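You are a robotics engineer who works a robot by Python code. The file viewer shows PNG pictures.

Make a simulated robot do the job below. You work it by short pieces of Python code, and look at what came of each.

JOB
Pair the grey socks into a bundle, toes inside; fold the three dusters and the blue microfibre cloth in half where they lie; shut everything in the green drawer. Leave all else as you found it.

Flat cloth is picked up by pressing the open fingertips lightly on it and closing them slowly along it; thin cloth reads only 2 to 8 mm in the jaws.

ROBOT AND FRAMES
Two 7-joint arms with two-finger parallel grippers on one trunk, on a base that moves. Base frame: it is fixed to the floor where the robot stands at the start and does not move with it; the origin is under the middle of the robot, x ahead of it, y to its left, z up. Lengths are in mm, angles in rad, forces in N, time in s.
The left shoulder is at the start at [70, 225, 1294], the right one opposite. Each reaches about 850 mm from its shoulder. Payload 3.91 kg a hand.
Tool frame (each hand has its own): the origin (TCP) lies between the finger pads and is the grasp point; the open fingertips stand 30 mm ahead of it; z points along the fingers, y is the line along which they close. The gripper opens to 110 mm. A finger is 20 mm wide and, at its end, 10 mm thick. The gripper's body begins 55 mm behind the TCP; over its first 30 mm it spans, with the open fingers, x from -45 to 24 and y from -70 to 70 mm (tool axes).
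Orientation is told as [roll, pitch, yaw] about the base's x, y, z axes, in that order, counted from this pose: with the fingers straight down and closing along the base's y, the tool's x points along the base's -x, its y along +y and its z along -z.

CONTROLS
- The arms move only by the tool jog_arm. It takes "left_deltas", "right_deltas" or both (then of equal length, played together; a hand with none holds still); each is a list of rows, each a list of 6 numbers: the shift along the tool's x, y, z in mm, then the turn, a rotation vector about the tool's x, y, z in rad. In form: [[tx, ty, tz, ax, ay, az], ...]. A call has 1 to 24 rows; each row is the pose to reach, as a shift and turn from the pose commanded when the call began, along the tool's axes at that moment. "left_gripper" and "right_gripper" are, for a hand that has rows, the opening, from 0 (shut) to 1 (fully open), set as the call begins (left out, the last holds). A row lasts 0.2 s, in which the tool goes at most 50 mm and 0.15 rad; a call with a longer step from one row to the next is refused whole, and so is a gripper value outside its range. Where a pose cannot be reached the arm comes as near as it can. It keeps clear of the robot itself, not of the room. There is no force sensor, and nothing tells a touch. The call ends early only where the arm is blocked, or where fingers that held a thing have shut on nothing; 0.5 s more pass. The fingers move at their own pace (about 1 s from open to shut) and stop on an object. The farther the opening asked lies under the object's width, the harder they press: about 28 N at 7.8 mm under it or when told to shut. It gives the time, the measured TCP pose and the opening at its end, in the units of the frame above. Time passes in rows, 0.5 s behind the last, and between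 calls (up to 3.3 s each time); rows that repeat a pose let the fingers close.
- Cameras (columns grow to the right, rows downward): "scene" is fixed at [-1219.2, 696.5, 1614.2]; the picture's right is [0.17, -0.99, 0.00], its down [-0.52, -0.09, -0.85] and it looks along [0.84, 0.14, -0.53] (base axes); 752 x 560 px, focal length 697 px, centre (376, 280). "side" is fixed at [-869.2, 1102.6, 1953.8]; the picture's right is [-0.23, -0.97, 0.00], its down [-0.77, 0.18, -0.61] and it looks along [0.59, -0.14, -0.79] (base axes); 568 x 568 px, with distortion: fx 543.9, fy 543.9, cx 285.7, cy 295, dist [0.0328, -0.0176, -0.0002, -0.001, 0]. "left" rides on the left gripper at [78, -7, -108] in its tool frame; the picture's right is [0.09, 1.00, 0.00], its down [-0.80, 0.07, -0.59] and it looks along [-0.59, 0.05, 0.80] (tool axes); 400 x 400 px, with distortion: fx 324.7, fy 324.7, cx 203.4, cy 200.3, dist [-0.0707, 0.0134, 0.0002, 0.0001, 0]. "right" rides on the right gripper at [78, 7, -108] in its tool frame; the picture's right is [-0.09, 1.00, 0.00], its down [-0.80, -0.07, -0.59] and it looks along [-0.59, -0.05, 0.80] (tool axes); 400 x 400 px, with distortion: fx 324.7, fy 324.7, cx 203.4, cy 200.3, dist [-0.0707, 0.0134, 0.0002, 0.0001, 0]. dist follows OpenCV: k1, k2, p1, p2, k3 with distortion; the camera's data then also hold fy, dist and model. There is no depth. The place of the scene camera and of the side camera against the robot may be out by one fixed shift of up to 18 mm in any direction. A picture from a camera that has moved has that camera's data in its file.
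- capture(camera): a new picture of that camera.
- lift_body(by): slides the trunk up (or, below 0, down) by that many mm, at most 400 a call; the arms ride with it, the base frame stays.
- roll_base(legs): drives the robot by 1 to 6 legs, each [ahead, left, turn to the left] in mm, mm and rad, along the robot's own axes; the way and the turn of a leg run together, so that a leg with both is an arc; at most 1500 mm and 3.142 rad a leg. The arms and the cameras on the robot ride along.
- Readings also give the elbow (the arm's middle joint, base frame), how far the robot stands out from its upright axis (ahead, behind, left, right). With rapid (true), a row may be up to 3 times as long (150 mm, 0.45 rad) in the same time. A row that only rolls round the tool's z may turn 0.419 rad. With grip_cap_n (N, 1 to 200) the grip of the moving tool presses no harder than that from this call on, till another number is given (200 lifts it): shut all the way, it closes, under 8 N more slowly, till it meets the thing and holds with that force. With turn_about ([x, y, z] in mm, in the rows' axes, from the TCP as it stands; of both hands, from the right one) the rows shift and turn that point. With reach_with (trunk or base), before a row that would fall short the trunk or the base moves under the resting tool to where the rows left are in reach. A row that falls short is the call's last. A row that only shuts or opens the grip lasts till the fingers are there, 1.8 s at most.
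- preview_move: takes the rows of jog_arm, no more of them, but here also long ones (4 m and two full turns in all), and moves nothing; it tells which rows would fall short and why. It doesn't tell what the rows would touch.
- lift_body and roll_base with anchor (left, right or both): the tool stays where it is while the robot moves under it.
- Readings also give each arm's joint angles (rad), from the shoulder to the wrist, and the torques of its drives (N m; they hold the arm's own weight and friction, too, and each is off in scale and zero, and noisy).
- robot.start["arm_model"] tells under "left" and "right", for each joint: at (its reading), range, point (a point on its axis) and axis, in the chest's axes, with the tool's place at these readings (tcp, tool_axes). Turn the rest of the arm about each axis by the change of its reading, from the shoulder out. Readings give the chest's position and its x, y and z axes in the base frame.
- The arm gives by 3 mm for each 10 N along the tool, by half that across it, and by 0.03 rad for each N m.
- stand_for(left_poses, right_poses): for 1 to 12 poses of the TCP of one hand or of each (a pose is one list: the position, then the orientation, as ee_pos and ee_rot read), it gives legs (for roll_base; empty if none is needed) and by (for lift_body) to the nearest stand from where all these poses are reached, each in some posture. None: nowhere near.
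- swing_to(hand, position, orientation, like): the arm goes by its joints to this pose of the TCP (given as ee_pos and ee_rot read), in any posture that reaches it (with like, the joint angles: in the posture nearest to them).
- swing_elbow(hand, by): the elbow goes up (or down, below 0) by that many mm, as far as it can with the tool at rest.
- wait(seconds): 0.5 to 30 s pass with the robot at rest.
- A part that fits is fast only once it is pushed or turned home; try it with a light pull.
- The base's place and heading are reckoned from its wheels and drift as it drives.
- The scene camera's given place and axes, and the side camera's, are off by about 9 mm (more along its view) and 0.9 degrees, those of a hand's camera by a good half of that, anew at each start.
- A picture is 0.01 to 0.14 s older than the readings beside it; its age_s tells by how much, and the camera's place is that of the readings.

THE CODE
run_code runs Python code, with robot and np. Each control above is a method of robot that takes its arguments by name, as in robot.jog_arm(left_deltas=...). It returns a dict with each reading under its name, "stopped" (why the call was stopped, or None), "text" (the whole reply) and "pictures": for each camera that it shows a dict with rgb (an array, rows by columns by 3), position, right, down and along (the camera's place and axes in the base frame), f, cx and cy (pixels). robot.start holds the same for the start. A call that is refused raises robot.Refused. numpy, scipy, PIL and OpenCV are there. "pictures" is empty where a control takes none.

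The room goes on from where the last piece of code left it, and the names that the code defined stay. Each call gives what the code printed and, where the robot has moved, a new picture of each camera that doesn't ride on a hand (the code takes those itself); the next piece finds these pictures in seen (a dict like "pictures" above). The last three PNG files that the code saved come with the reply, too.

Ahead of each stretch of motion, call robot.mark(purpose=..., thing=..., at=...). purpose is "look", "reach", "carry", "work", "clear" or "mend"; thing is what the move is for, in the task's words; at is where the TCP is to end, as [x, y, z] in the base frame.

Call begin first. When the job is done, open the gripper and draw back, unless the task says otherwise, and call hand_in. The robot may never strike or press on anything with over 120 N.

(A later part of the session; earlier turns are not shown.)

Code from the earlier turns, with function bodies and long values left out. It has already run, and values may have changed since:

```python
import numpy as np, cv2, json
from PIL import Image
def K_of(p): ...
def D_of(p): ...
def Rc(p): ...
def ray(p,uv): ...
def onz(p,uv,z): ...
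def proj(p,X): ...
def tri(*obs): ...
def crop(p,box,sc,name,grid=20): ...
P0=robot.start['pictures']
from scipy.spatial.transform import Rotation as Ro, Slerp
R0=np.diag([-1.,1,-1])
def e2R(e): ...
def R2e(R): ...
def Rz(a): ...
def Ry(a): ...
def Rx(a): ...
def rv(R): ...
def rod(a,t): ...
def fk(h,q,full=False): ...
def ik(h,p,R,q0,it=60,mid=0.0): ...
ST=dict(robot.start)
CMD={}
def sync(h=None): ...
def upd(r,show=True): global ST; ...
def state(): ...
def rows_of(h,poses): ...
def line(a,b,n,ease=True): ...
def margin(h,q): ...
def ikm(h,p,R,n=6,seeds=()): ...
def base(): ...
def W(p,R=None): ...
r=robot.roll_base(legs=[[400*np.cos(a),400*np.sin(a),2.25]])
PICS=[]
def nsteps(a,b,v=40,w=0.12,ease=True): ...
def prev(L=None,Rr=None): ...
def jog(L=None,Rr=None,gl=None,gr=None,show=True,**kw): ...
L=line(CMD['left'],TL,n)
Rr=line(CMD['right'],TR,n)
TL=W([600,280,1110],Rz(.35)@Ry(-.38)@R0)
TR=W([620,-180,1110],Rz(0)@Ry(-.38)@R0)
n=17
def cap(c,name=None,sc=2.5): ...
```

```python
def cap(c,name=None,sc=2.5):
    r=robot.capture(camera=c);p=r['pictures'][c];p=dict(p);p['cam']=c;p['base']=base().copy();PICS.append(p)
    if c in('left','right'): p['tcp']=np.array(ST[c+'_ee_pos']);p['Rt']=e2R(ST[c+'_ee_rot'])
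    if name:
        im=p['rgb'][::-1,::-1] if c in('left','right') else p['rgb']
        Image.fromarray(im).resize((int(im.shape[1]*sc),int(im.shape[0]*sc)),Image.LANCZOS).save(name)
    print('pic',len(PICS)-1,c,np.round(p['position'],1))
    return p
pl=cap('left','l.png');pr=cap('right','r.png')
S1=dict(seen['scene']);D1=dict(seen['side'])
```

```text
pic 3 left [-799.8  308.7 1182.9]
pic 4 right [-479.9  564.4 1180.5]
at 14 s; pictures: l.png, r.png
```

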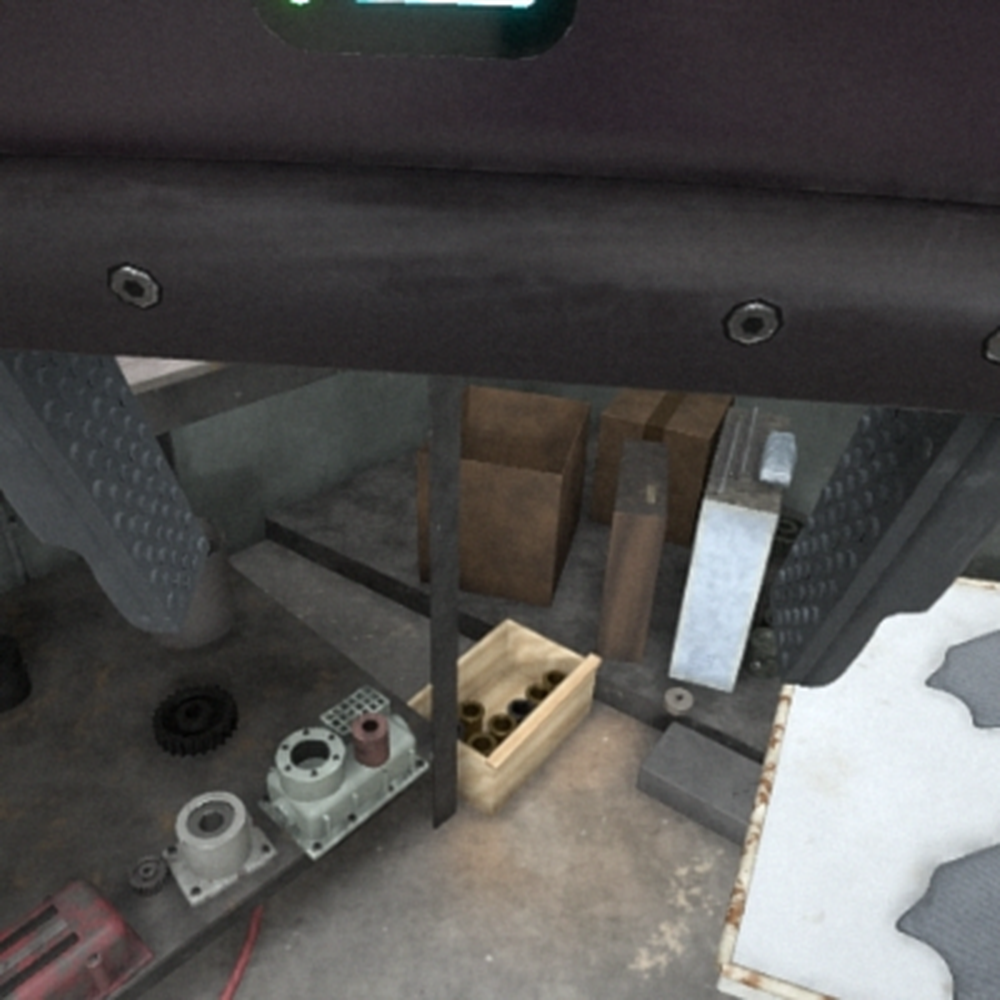

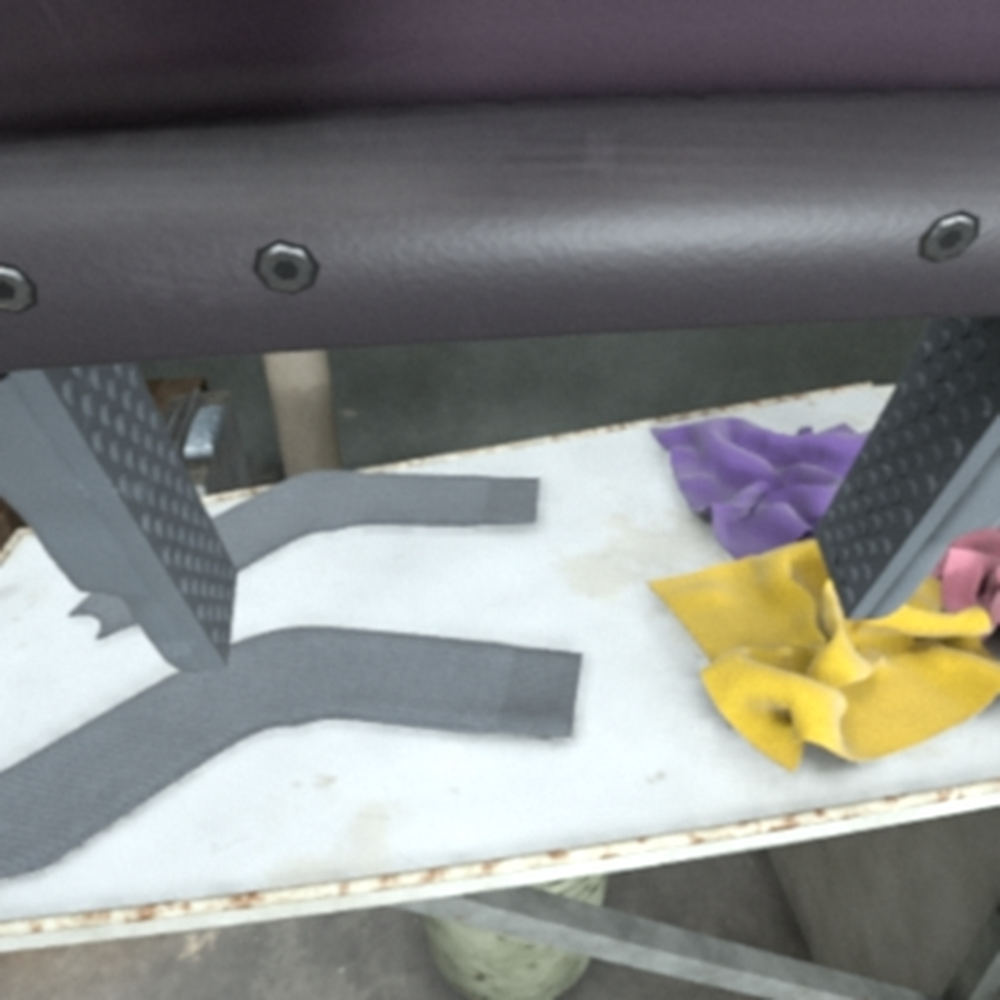

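```python
def unrot(uv,sc=2.5): return (399-((uv[0]+.5)/sc-.5),399-((uv[1]+.5)/sc-.5))
print('toe',tri((pl,unrot((925,682))),(pr,unrot((70,615)))))
print('cuff',tri((pr,unrot((582,654))),(D1,(372,536.5)),(S1,(330,538))))
print('cuff',tri((pr,unrot((573,736))),(D1,(372,536.5)),(S1,(330,538))))
print('yel',tri((pr,unrot((650,582))),(D1,(294,568)),(S1,(209,537))))
# table frame: a = depth (along heading TH), b = to the left
TH=2.25
def T2W(a,b,z=0): return np.array([a*np.cos(TH)-b*np.sin(TH),a*np.sin(TH)+b*np.cos(TH),z])
def W2T(X): return np.array([X[0]*np.cos(TH)+X[1]*np.sin(TH),-X[0]*np.sin(TH)+X[1]*np.cos(TH),X[2]])
def handmask(c):
    m=np.ones((400,400),np.uint8)
    if c=='left': cv2.fillPoly(m,[np.array([[0,232],[400,257],[400,400],[0,400]])],0)
    else: cv2.fillPoly(m,[np.array([[0,270],[400,249],[400,400],[0,400]])],0)
    return m
def ortho(p,z,ar,br,res=1.,name=None,grid=50,pts=()):
    A=np.arange(ar[1],ar[0],-res);B=np.arange(br[1],br[0],-res)
    bb,aa=np.meshgrid(B,A)
    X=np.stack([aa*np.cos(TH)-bb*np.sin(TH),aa*np.sin(TH)+bb*np.cos(TH),np.full(aa.shape,z,float)],-1).reshape(-1,3)
    uv=proj(p,X).reshape(aa.shape+(2,)).astype(np.float32)
    src=p['rgb']
    if p.get('cam') in('left','right'): src=src*handmask(p['cam'])[...,None]
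    im=cv2.remap(src,uv[...,0],uv[...,1],cv2.INTER_CUBIC)
    return deco(im,ar,br,res,grid,name,pts)
def deco(im,ar,br,res,grid=50,name=None,pts=()):
    im=im.copy()
    if grid:
        ov=im.copy()
        for a in range(int(np.ceil(ar[0]/grid)*grid),int(ar[1]),grid):
            v=int(round((ar[1]-a)/res));cv2.line(ov,(0,v),(im.shape[1],v),(255,0,0),1)
        for b in range(int(np.ceil(br[0]/grid)*grid),int(br[1]),grid):
            u=int(round((br[1]-b)/res));cv2.line(ov,(u,0),(u,im.shape[0]),(255,0,0),1)
        im=cv2.addWeighted(im,.78,ov,.22,0)
        for a in range(int(np.ceil(ar[0]/grid)*grid),int(ar[1]),grid):
            cv2.putText(im,str(a),(2,int((ar[1]-a)/res)+4),0,.42,(255,60,0),1)
        for b in range(int(np.ceil(br[0]/grid)*grid),int(br[1]),grid):
            cv2.putText(im,str(b),(int((br[1]-b)/res)-14,12),0,.42,(255,60,0),1)
    for q in pts: cv2.circle(im,(int(round((br[1]-q[1])/res)),int(round((ar[1]-q[0])/res))),4,(0,255,0),1)
    if name: Image.fromarray(im).save(name)
    return im
ar=(900,1700);br=(-1000,700)
a1=ortho(pl,815,ar,br,1.1,grid=0);a2=ortho(pr,815,ar,br,1.1,grid=0)
m=(a2.sum(2)==0); a2[m]=a1[m]; deco(a2,ar,br,1.1,100,'a.png')
ortho(D1,815,ar,br,1.1,'b.png',100);ortho(S1,815,ar,br,1.1,'c.png',100)
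print(W2T([*base()[:2],0]))
```

```text
toe (array([-1007.4,   779.2,   795.5]), [2.5, 2.5])
cuff (array([-639.5,  873.4,  846.3]), [15.6, 9.2, 18.8])
cuff (array([-628. ,  866.2,  808.3]), [2.6, 11.7, 10.3])
yel (array([-648.4, 1030.8,  804.2]), [1.8, 9.3, 8.3])
[239.72645655 209.37639797   0.        ]
at 14 s; pictures: a.png, b.png, c.png
```

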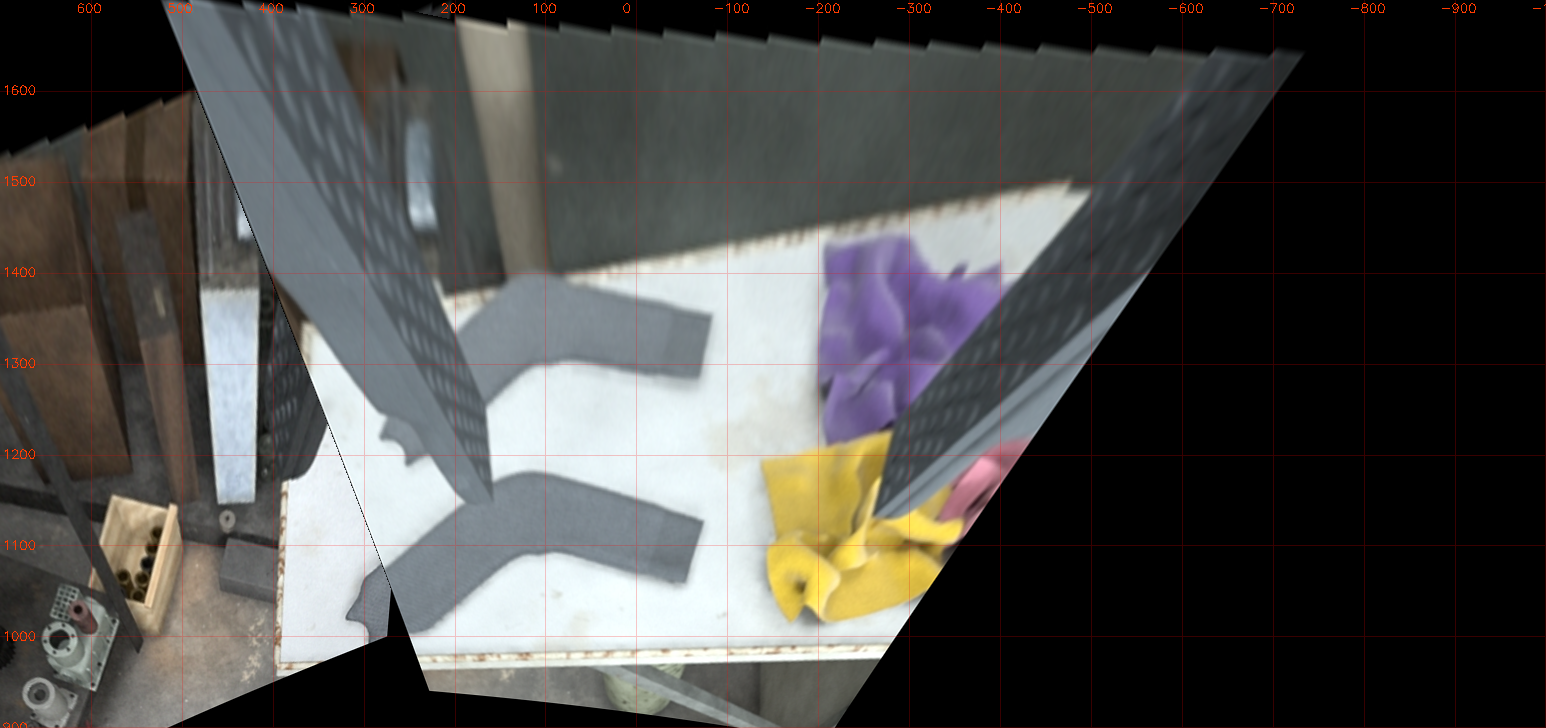

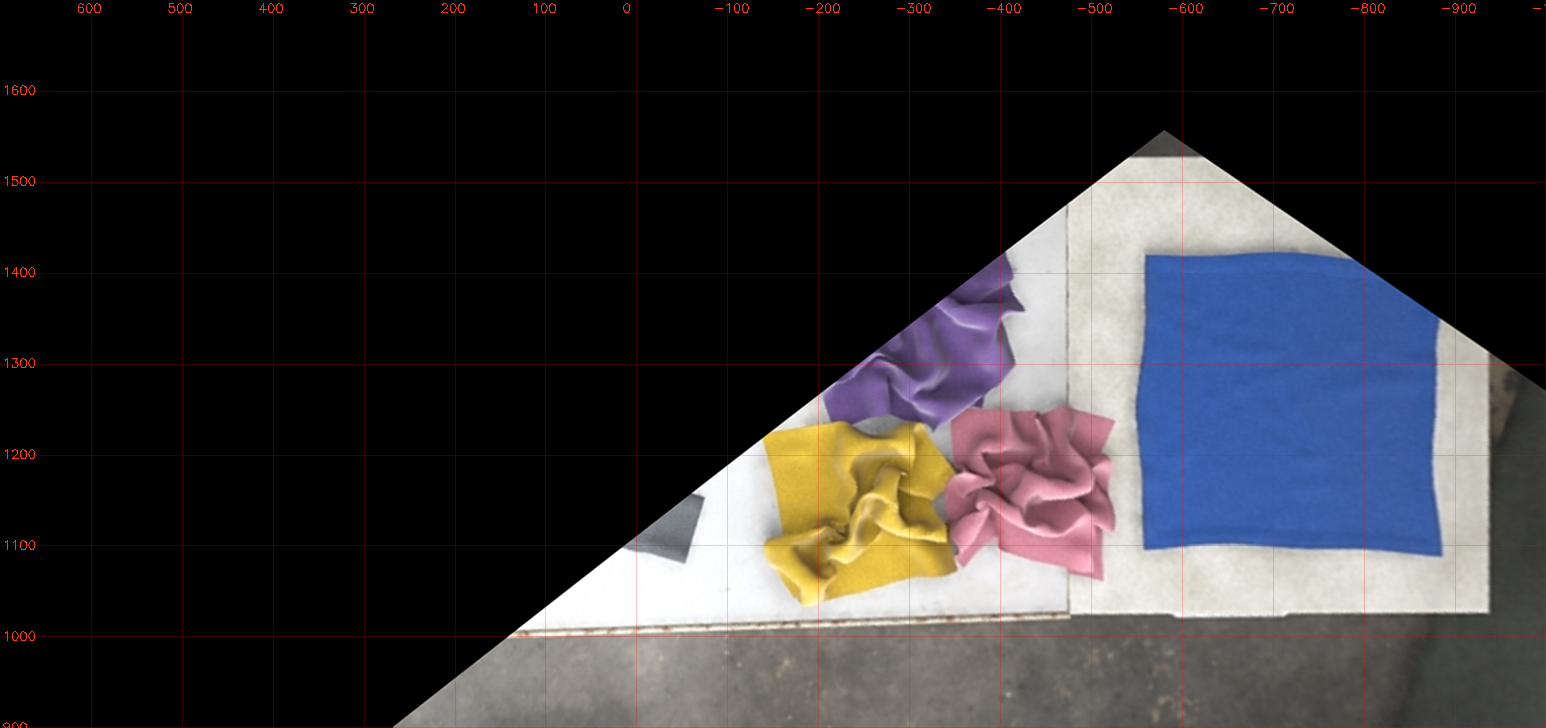

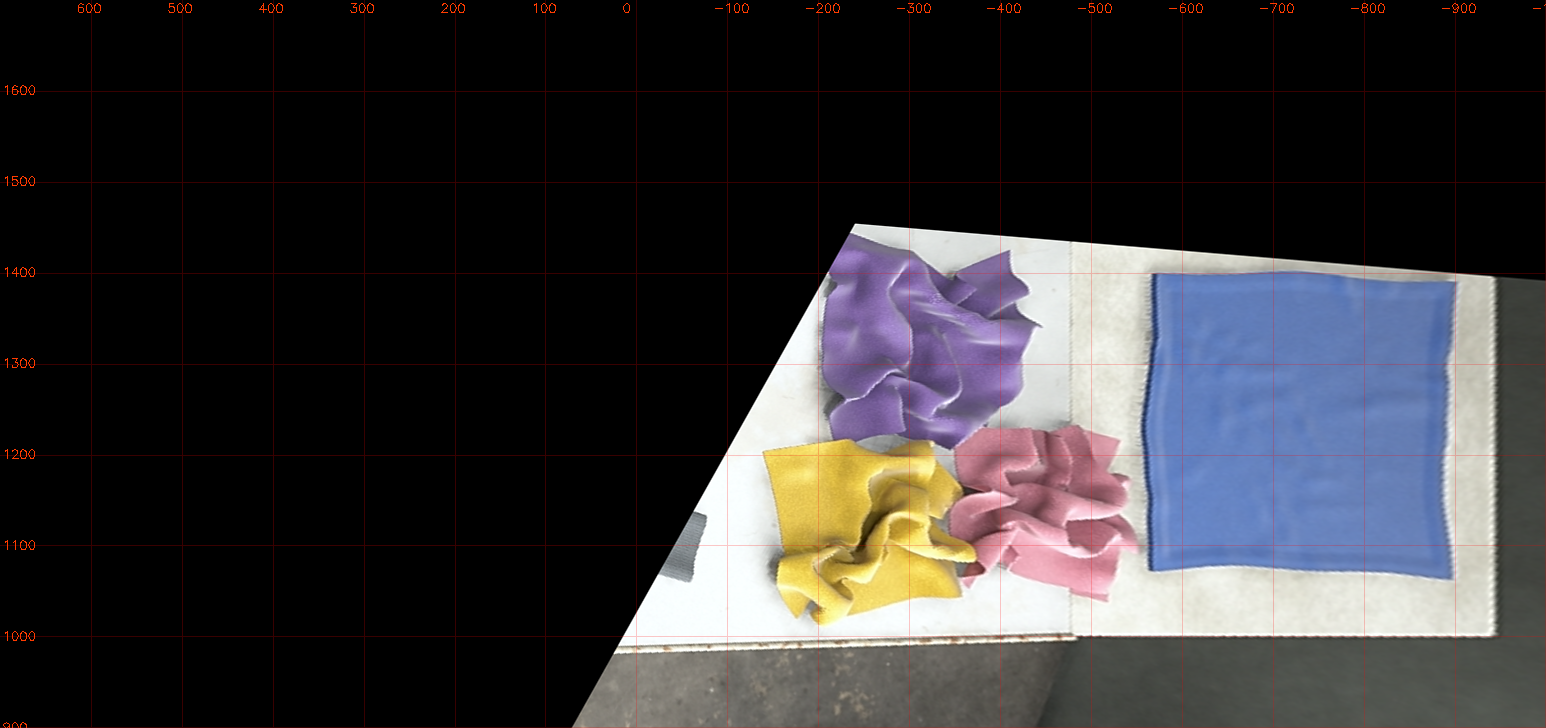

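```python
def avg(c,n=8):
    ps=[robot.capture(camera=c)['pictures'][c] for _ in range(n)]
    p=dict(ps[0]);p['rgb']=np.mean([q['rgb'] for q in ps],0).round().astype(np.uint8);p['cam']=c;p['base']=base().copy()
    if c in('left','right'): p['tcp']=np.array(ST[c+'_ee_pos']);p['Rt']=e2R(ST[c+'_ee_rot'])
    return p
S1=avg('scene');D1=avg('side')
crop(S1,(0,340,330,560),4.5,'a.png',0)
crop(D1,(245,60,355,160),9,'b.png',0)
crop(D1,(110,385,345,568),6,'c.png',0)
```

```text
at 14 s; pictures: a.png, b.png, c.png
```

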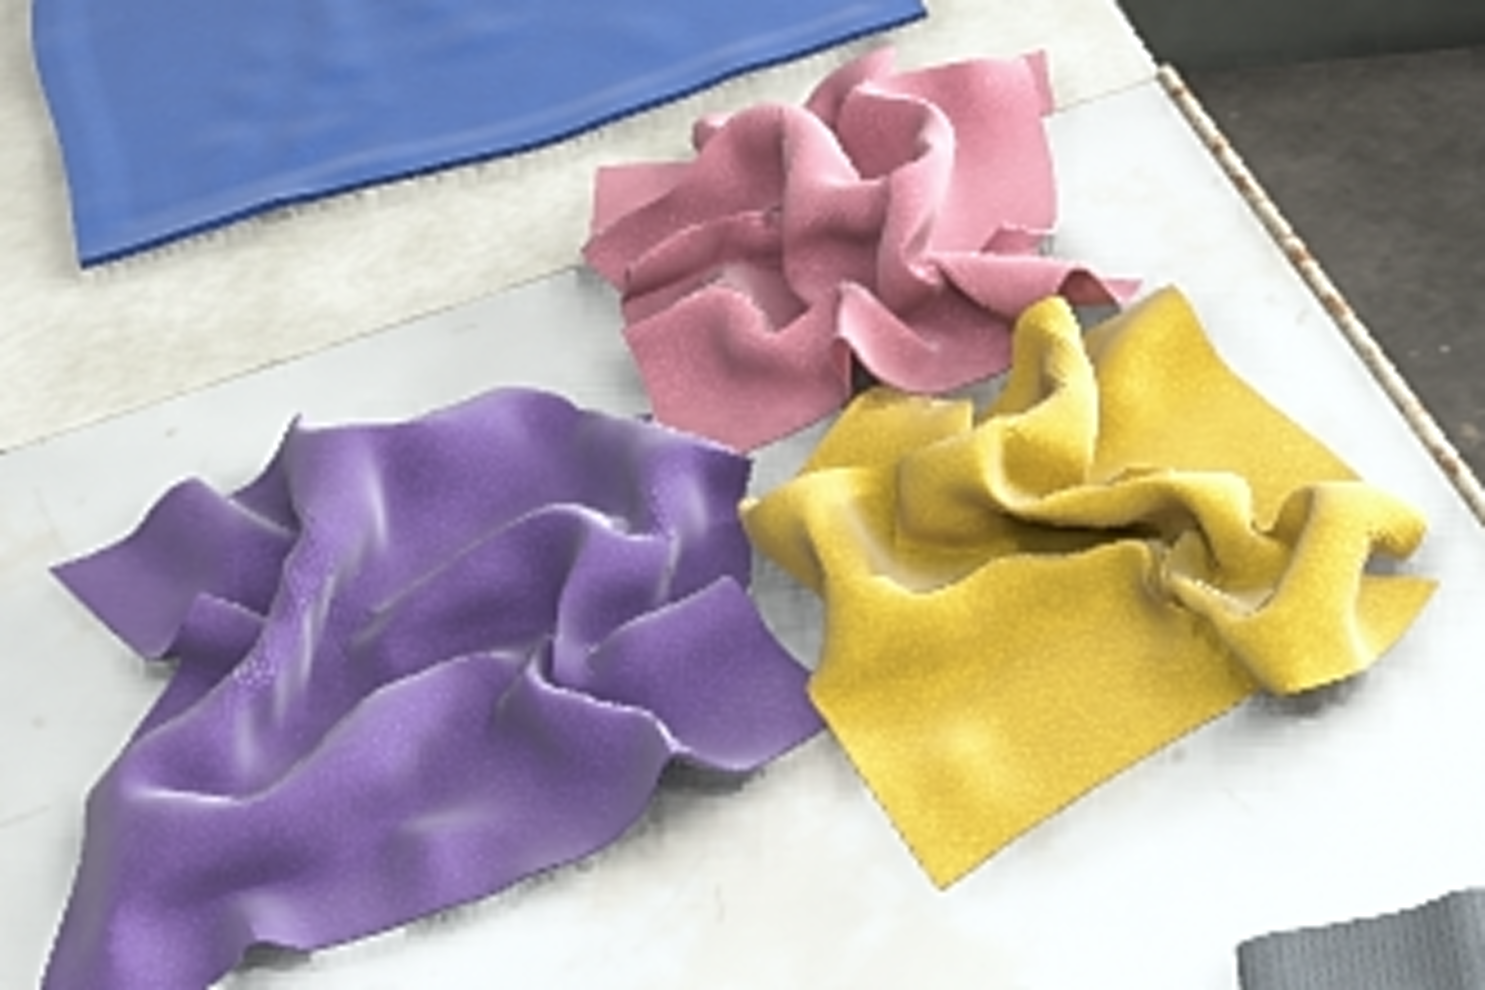

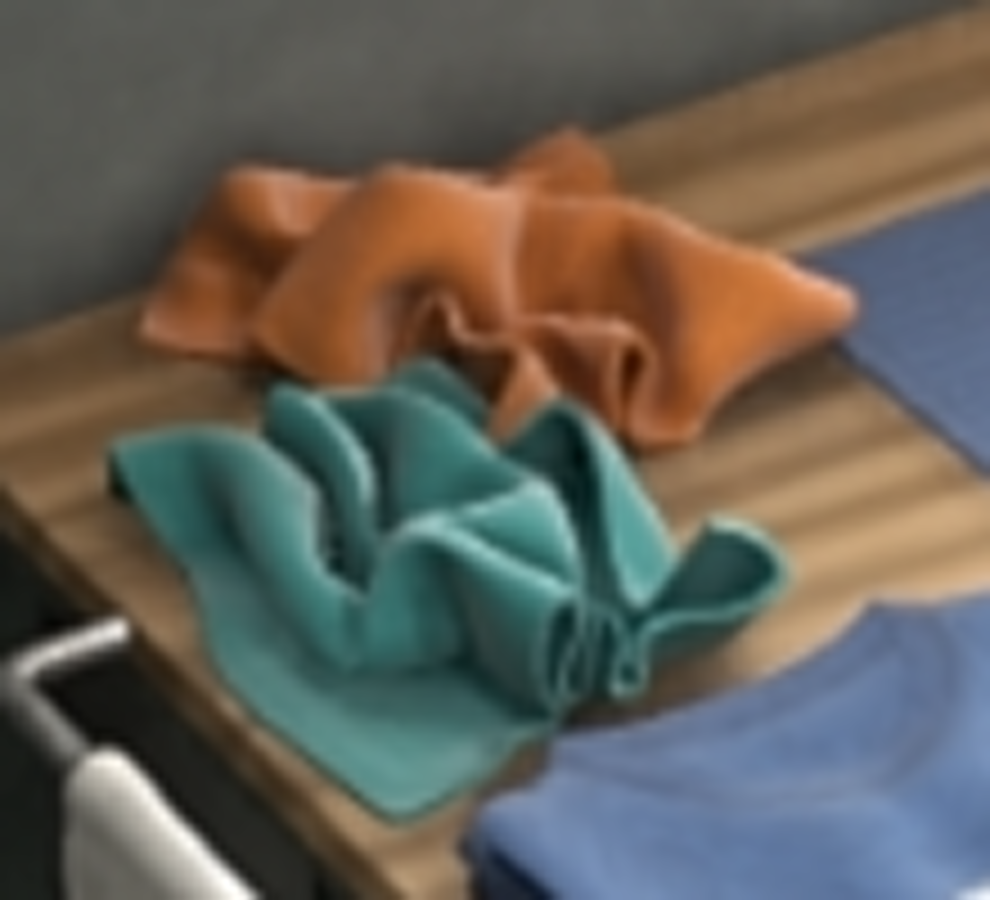

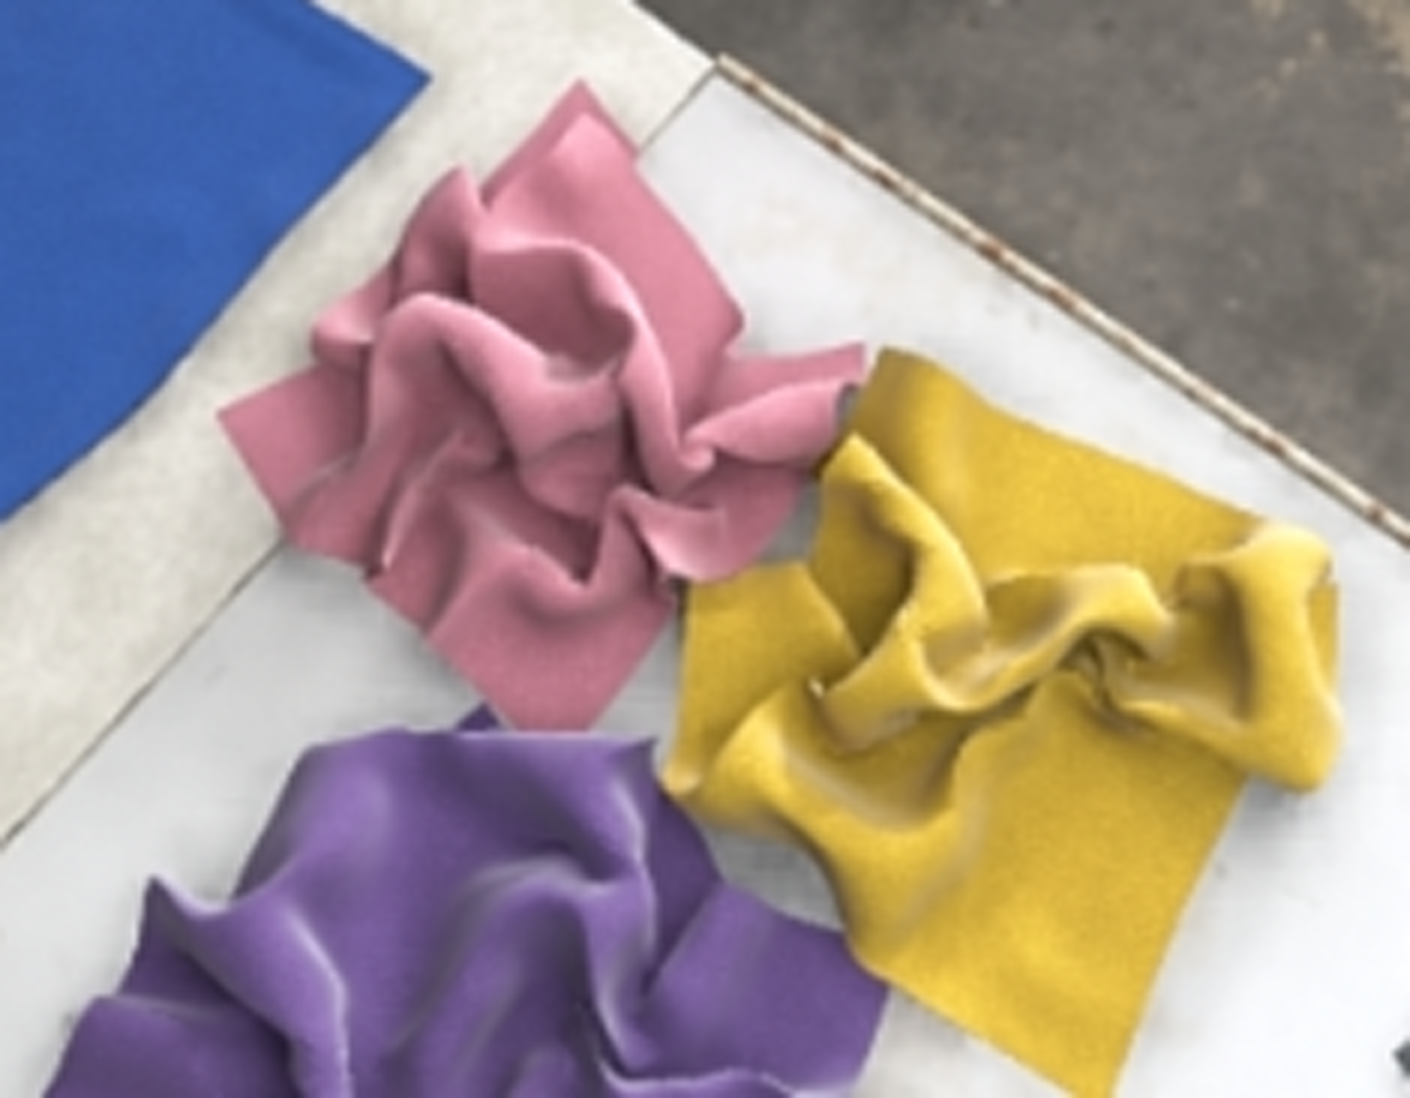

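```python
print(ST['stands out'])
sd0=dict(P0['side'])
for uv in[(434,345),(436,362),(465,403),(510,423),(550,414),(445,311),(470,290),(497,284),(535,293)]:
    print(uv,onz(sd0,uv,30).round(0),onz(sd0,uv,200).round(0))
print('base corner',tri((P0['left'],(55,39)),(sd0,(445,311))),tri((P0['left'],(55,39)),(sd0,(470,290))))
p1=PICS[1];p0_=PICS[0]
print('green thing',W2T(onz(p1,(150,248),0)).round(0))
for uv in[(510,1000),(430,940),(590,950),(400,905),(490,890),(900,1000),(960,990),(780,870),(850,990)]:
    print(uv,[W2T(onz(pr,unrot(uv),z)).round(0) for z in(0,400,700)])
for uv in[(400,122),(360,165),(320,250)]: print('cable',W2T(onz(p0_,uv,0)).round(0))
for uv in[(440,825),(640,785),(490,810),(250,900),(0,990)]: print('L',uv,W2T(onz(pl,unrot(uv),0)).round(0))
print(tri((pl,unrot((722,965))),(pl,unrot((722,965.1)))) if 0 else W2T(onz(pl,unrot((722,965)),805)))
```

```text
[640.0, 260.0, 500.0, 460.0]
(434, 345) [168. 224.  30.] [ 77. 302. 200.]
(436, 362) [ 90. 248.  30.] [  6. 324. 200.]
(465, 403) [-105.  211.   30.] [-172.  290.  200.]
(510, 423) [-219.   82.   30.] [-276.  173.  200.]
(550, 414) [-220.  -82.   30.] [-277.   23.  200.]
(445, 311) [320. 109.  30.] [215. 197. 200.]
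(470, 290) [402. -46.  30.] [290.  56. 200.]
(497, 284) [ 406. -178.   30.] [293. -65. 200.]
(535, 293) [ 320. -318.   30.] [ 215. -192.  200.]
base corner (array([290.9,  65.2,  74. ]), [61.7, 61.7]) (array([244.6,  87.2, 266.6]), [7.9, 7.9])
green thing [1306.  -41.    0.]
(510, 1000) [array([1307.,  -37.,    0.]), array([1115.,  -18.,  400.]), array([971.,  -4., 700.])]
(430, 940) [array([1410.,   70.,    0.]), array([1183.,   52.,  400.]), array([1013.,   39.,  700.])]
(590, 950) [array([1363., -163.,    0.]), array([1152., -101.,  400.]), array([994., -55., 700.])]
(400, 905) [array([1472.,  113.,    0.]), array([1224.,   81.,  400.]), array([1038.,   57.,  700.])]
(490, 890) [array([1479.,  -28.,    0.]), array([1229.,  -12.,  400.]), array([1041.,   -0.,  700.])]
(900, 1000) [array([1227., -574.,    0.]), array([1062., -373.,  400.]), array([ 939., -222.,  700.])]
(960, 990) [array([1226., -664.,    0.]), array([1061., -433.,  400.]), array([ 938., -259.,  700.])]
(780, 870) [array([1447., -489.,    0.]), array([1207., -317.,  400.]), array([1028., -188.,  700.])]
(850, 990) [array([1251., -512.,    0.]), array([1078., -332.,  400.]), array([ 948., -197.,  700.])]
cable [ 684. 1058.    0.]
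cable [823. 992.   0.]
cable [1171.  968.    0.]
L (440, 825) [1522.  809.    0.]
L (640, 785) [1743.  518.    0.]
L (490, 810) [1584.  743.    0.]
L (250, 900) [1275. 1016.    0.]
L (0, 990) [1008. 1250.    0.]
[974.87419791 394.98460093 805.        ]
at 14 s; pictures: none, as the robot has not moved
```

```python
import time
def TR_(yaw=0,tilt=0,roll=0):  # orientation in the table frame
    return Rz(TH+yaw)@Ry(-tilt)@Rx(roll)@R0
for z in(1060,1100):
  for x in (400,440):
    TL=W([x,130,z],Rz(0)@Ry(-.05)@R0); TR=W([x,-130,z],Rz(0)@Ry(-.05)@R0)
    prev(line(CMD['left'],TL,8),line(CMD['right'],TR,8))
```

```text
every row is in reach
every row is in reach
every row is in reach
every row is in reach
at 14 s; pictures: scene, side
```

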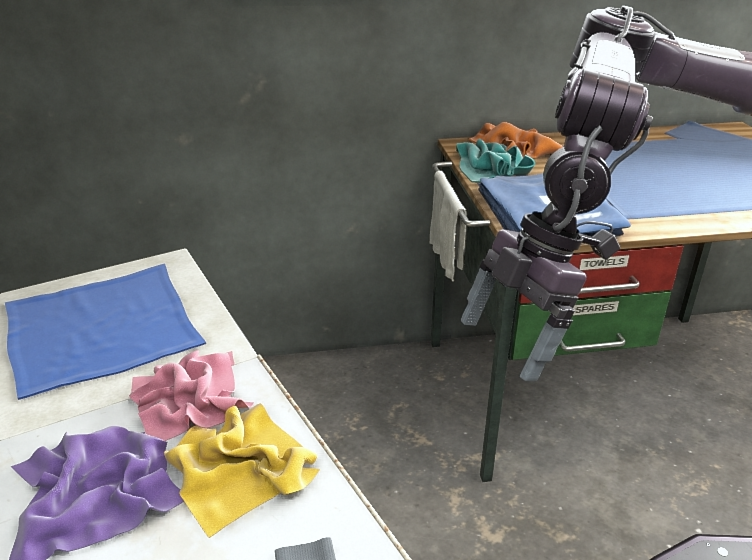

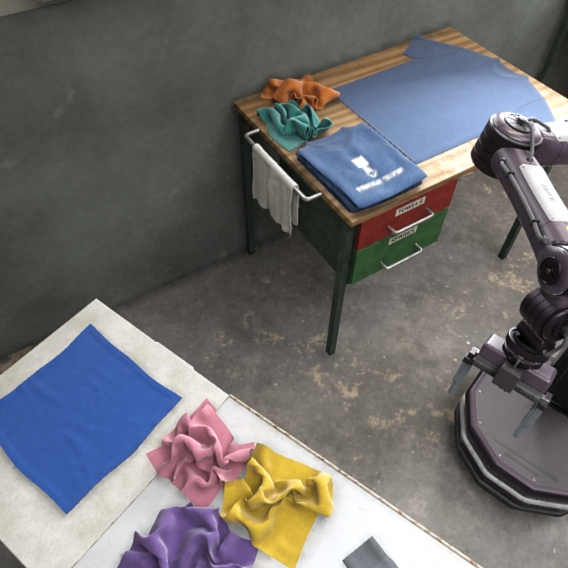

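```python
def leg_to(a,b,th):
    B=base();d=Rz(-B[2])@(T2W(a,b)-[B[0],B[1],0]);t=(th-B[2]+np.pi)%(2*np.pi)-np.pi
    v=Rz(-t/2)@d/(np.sinc(t/2/np.pi));return [float(v[0]),float(v[1]),float(t)]
def fl(p): return [float(x) for x in p]
def tb():
    B=base();print('base T',W2T([B[0],B[1],0])[:2].round(1),round(B[2]-TH,3),'L',W2T(ST['left_ee_pos']).round(1),'R',W2T(ST['right_ee_pos']).round(1))
robot.mark(purpose='reach',thing='grey socks',at=fl(T2W(1100,-30,1090)))
TL=W([430,140,1090],Ry(-.03)@R0); TR=W([430,-140,1090],Ry(-.03)@R0)
jog(line(CMD['left'],TL,8),line(CMD['right'],TR,8))
r=robot.roll_base(legs=[leg_to(660,100,TH)]);upd(r,False);sync();state();print(r.get('cut short'));tb()
def shot(c,name=None,n=4,sc=2.5):
    p=avg(c,n);PICS.append(p);print('pic',len(PICS)-1,c)
    if name:
        im=p['rgb'][::-1,::-1] if c in('left','right') else p['rgb']
        Image.fromarray(im).resize((int(im.shape[1]*sc),int(im.shape[0]*sc)),Image.LANCZOS).save(name)
    return p
pl2=shot('left','l.png');pr2=shot('right','r.png')
```

```text
t 16.0 stopped None base [-313.5, 55.0, 2.217] chestz 1293.8
  left [-681.4, 314.0, 1091.3] [0.002, -0.03, 2.215] gap 110.0 q [2.145, 0.627, -2.03, 2.035, -1.267, 0.33, 2.925] err [2.8 0.  1.3]
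  right [-458.5, 482.6, 1090.3] [-0.002, -0.033, 2.216] gap 110.0 q [2.131, 0.658, -2.018, 2.044, -1.286, 0.312, 2.911] err [ 2.2 -0.   0.3]
EXTRA {"left joints allow a turn about the tool's z of": [6.109, 0.0], "right joints allow a turn about the tool's z of": [0.0, -6.109]}
t 19.7 stopped None base [-488.0, 438.0, 2.25] chestz 1293.8
  left [-864.9, 690.3, 1090.7] [0.0, -0.028, 2.245] gap 110.0 q [2.143, 0.628, -2.03, 2.035, -1.267, 0.33, 2.922] err [0. 0. 0.]
  right [-646.8, 866.0, 1089.7] [0.0, -0.03, 2.246] gap 110.0 q [2.129, 0.658, -2.018, 2.042, -1.286, 0.314, 2.909] err [0. 0. 0.]
None
base T [647.3 104.6] 0.0 L [1080.4  239.3 1090.7] R [1080.1  -40.7 1089.7]
pic 5 left
pic 6 right
at 20 s; pictures: scene, side, l.png, r.png
```

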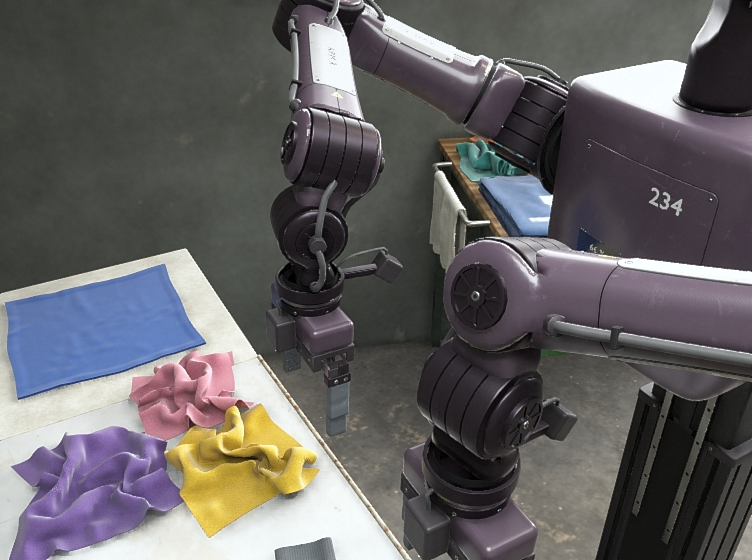

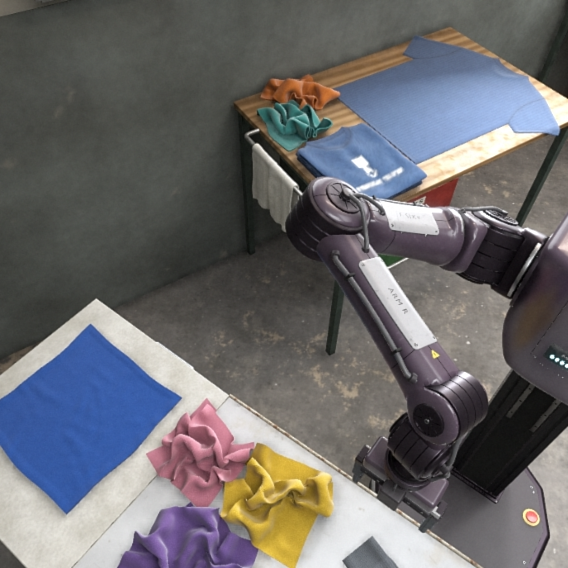

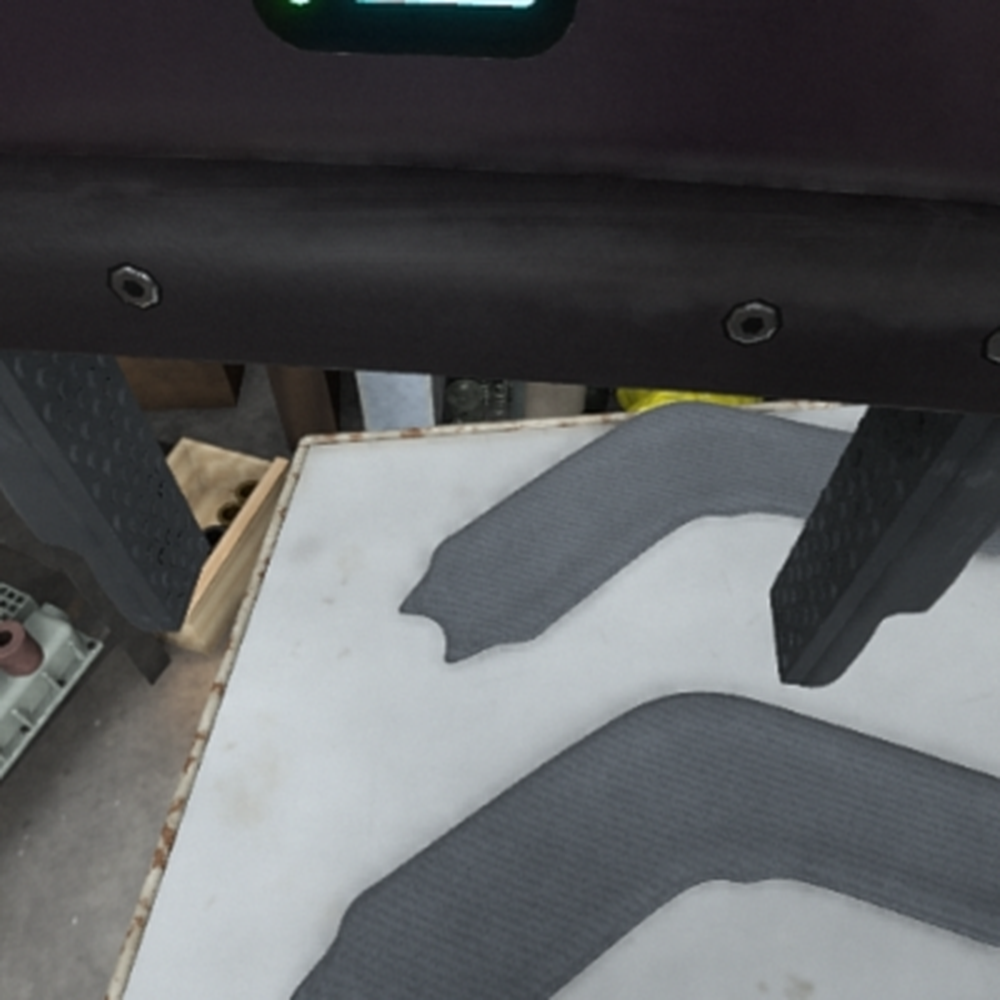

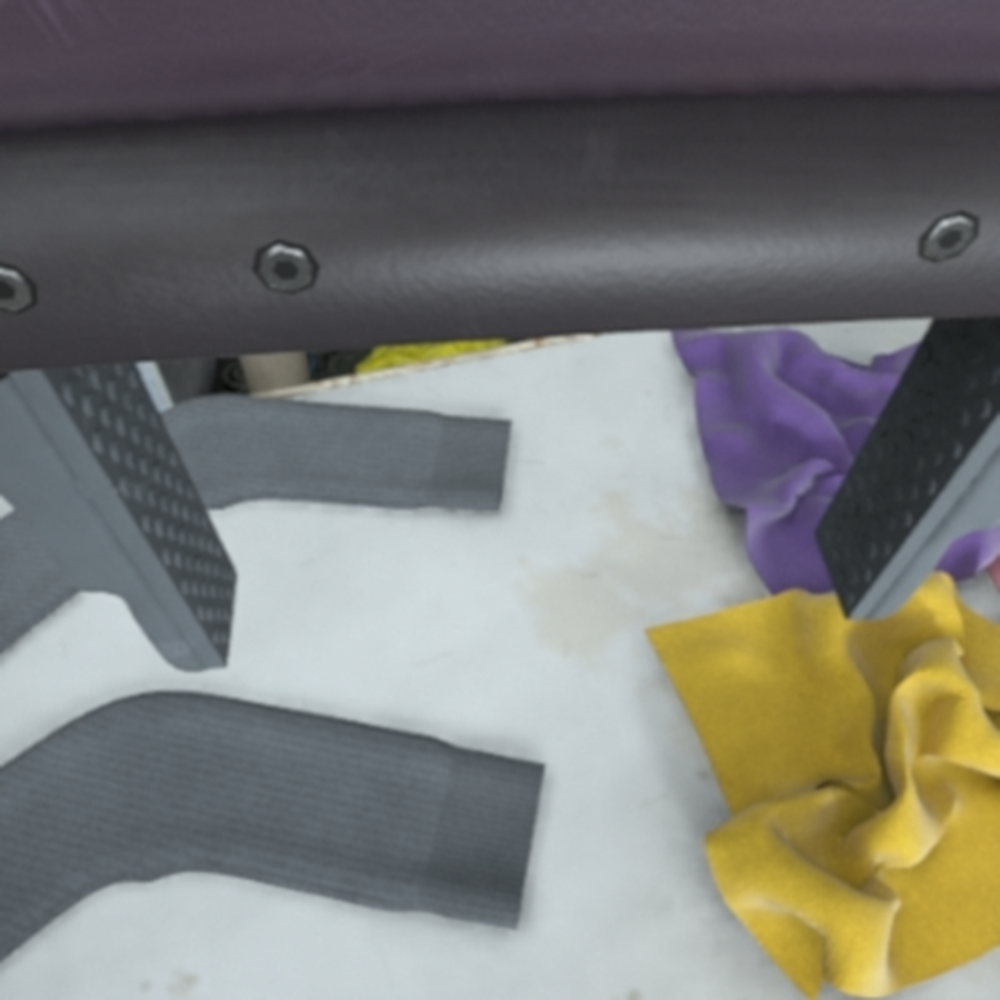

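```python
for p in(pl2,pr2):
    c=p['cam'];Rt=p['Rt'];t=p['tcp']
    print(c,'cam in tool',(Rt.T@(p['position']-t)).round(2),(Rc(p)@Rt).round(4))
    pts=[t+Rt@np.array([x,y,30.]) for y in(-55,55) for x in(10,-10)]
    uv=proj(p,pts);print(uv.round(1))
    im=cv2.resize(p['rgb'][90:230],None,fx=4,fy=4,interpolation=cv2.INTER_CUBIC)
    im=np.clip(im*1.4,0,255).astype(np.uint8)
    for u,v in uv: cv2.circle(im,(int((u+.5)*4),int((v-90+.5)*4)),3,(255,0,0),1)
    Image.fromarray(im).save(c+'f.png')
ims=[]
for z in(795,805,815):
    a1=ortho(pl2,z,(1000,1450),(-50,300),1,grid=0);a2=ortho(pr2,z,(1000,1450),(-50,300),1,grid=0)
    ims.append(np.stack([a1[...,1],a2[...,1],a2[...,1]],-1))
Image.fromarray(np.hstack(ims)).resize((1575,675)).save('a.png')
```

```text
left cam in tool [  77.27   -6.26 -108.31] [[ 8.820e-02  9.961e-01  1.000e-04]
 [-8.010e-01  7.100e-02 -5.945e-01]
 [-5.922e-01  5.230e-02  8.041e-01]]
[[ 85.8 131.6]
 [ 90.6 168.6]
 [318.2 150.3]
 [306.9 184.8]]
right cam in tool [  77.88    6.61 -106.78] [[-8.730e-02  9.963e-01  8.000e-04]
 [-8.006e-01 -6.970e-02 -5.952e-01]
 [-5.928e-01 -5.260e-02  8.035e-01]]
[[ 87.5 152.6]
 [ 98.9 187.1]
 [321.3 134.2]
 [316.4 171.2]]
at 20 s; pictures: leftf.png, rightf.png, a.png
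```

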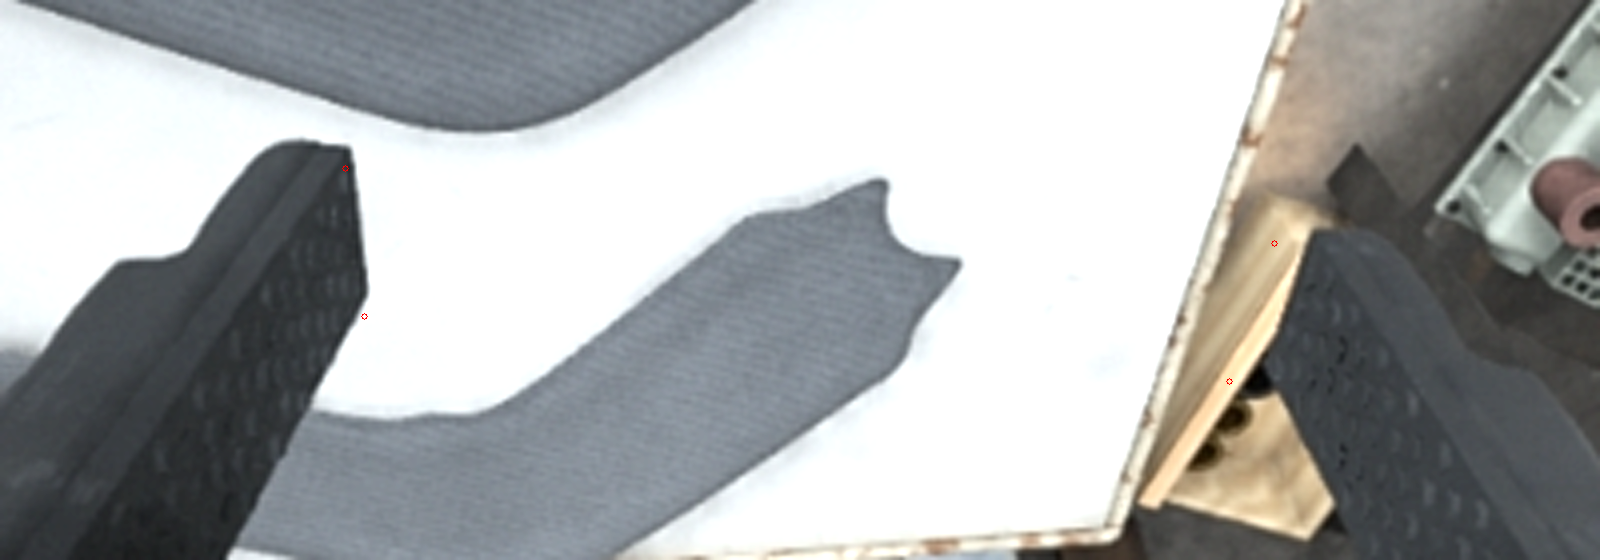

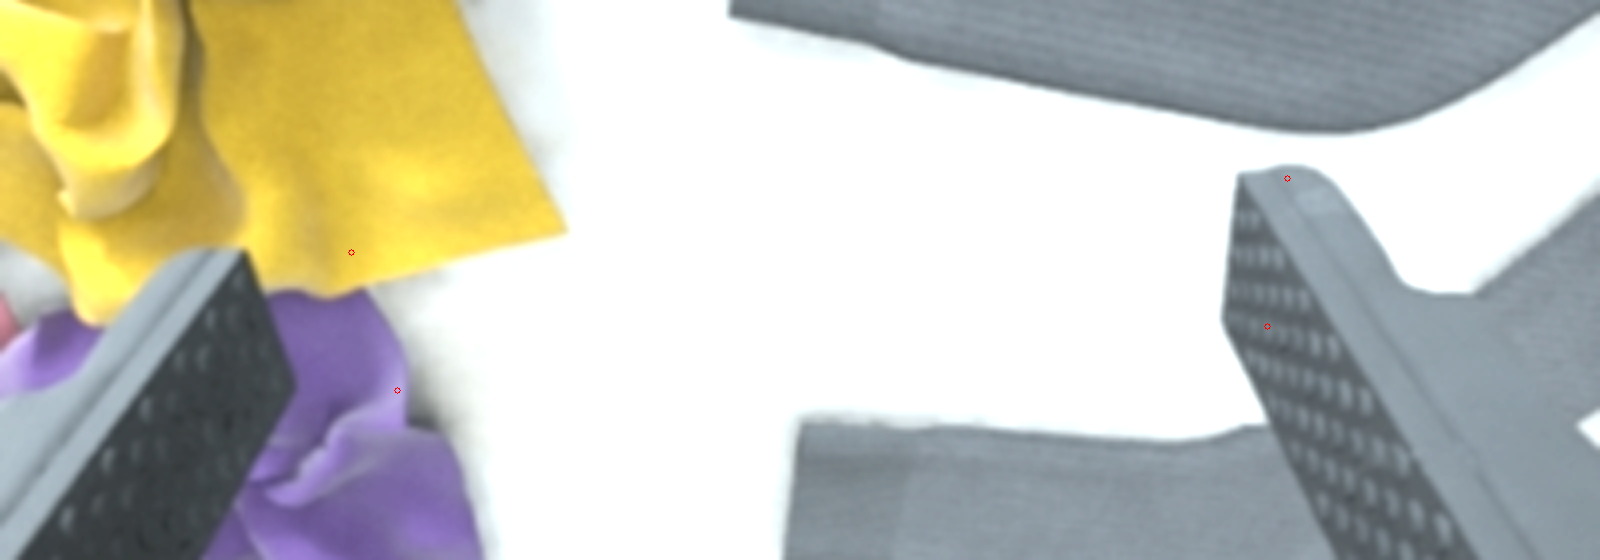

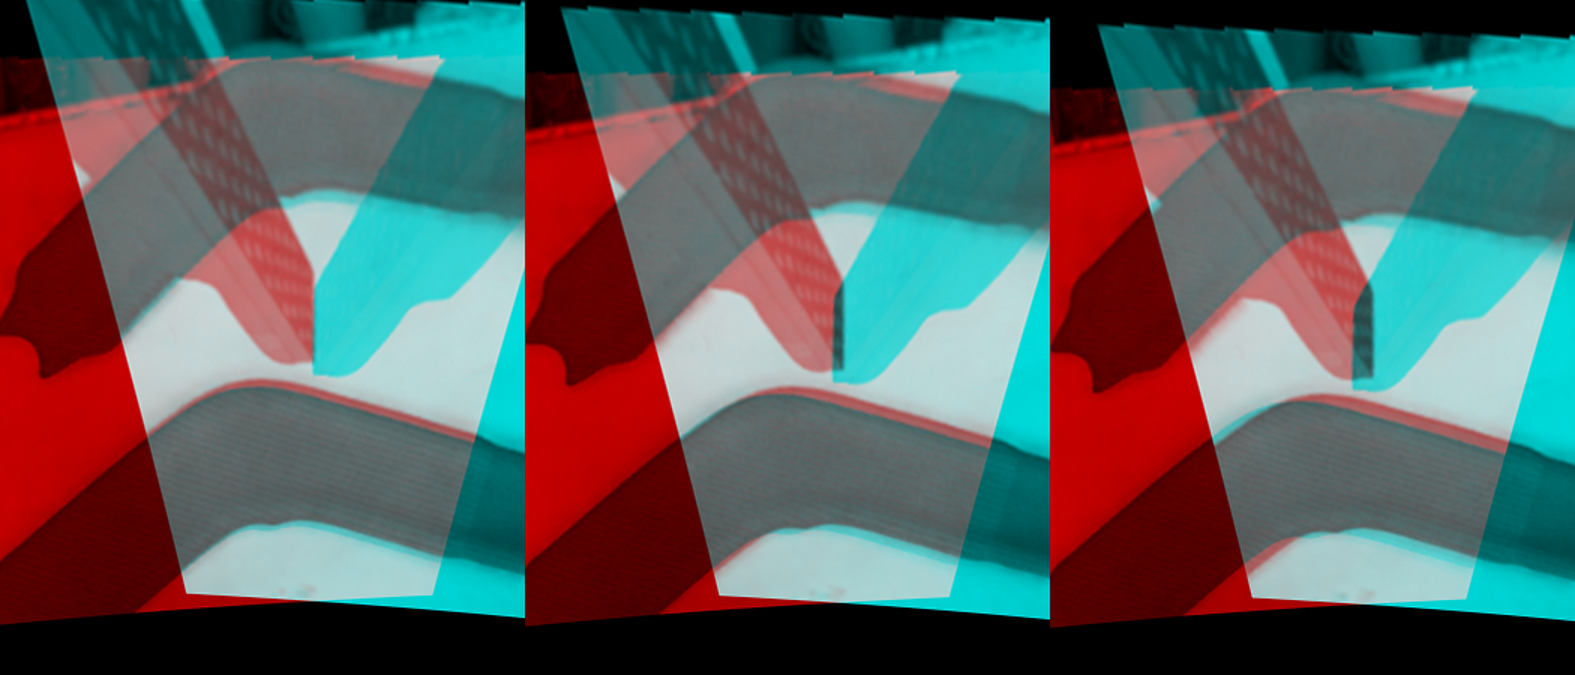

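```python
FT={'left':[(86.75,126.5),(91.25,163.25),(327.75,147.25),(316,181.5)],'right':[(60.75,152.25),(73.5,186),(309.5,133.25),(305,170)]}
CAL={c:np.zeros(6) for c in('left','right','scene','side')}  # shift and turn in the camera's own axes
def cal(p,x=None,drift=None):
    x=CAL[p['cam']] if x is None else x
    R=Rc(p);R=Ro.from_matrix(R).as_matrix();q=dict(p);pos=np.array(p['position'])+R.T@x[:3];R=Ro.from_rotvec(x[3:]).as_matrix()@R
    if drift is not None:
        Q=Rz(drift[2]);c0=T2W(1100,-100);pos=Q@(pos-c0)+c0+[drift[0],drift[1],0];R=R@Q.T
    q['position']=pos;q['right'],q['down'],q['along']=R;return q
pl=PICS[3];pr=PICS[4]
crop(pr2,(0,0,400,280),4,'a.png');crop(pl2,(0,0,400,280),4,'b.png');crop(pr,(0,0,400,280),4,'c.png')
```

```text
at 20 s; pictures: a.png, b.png, c.png
```

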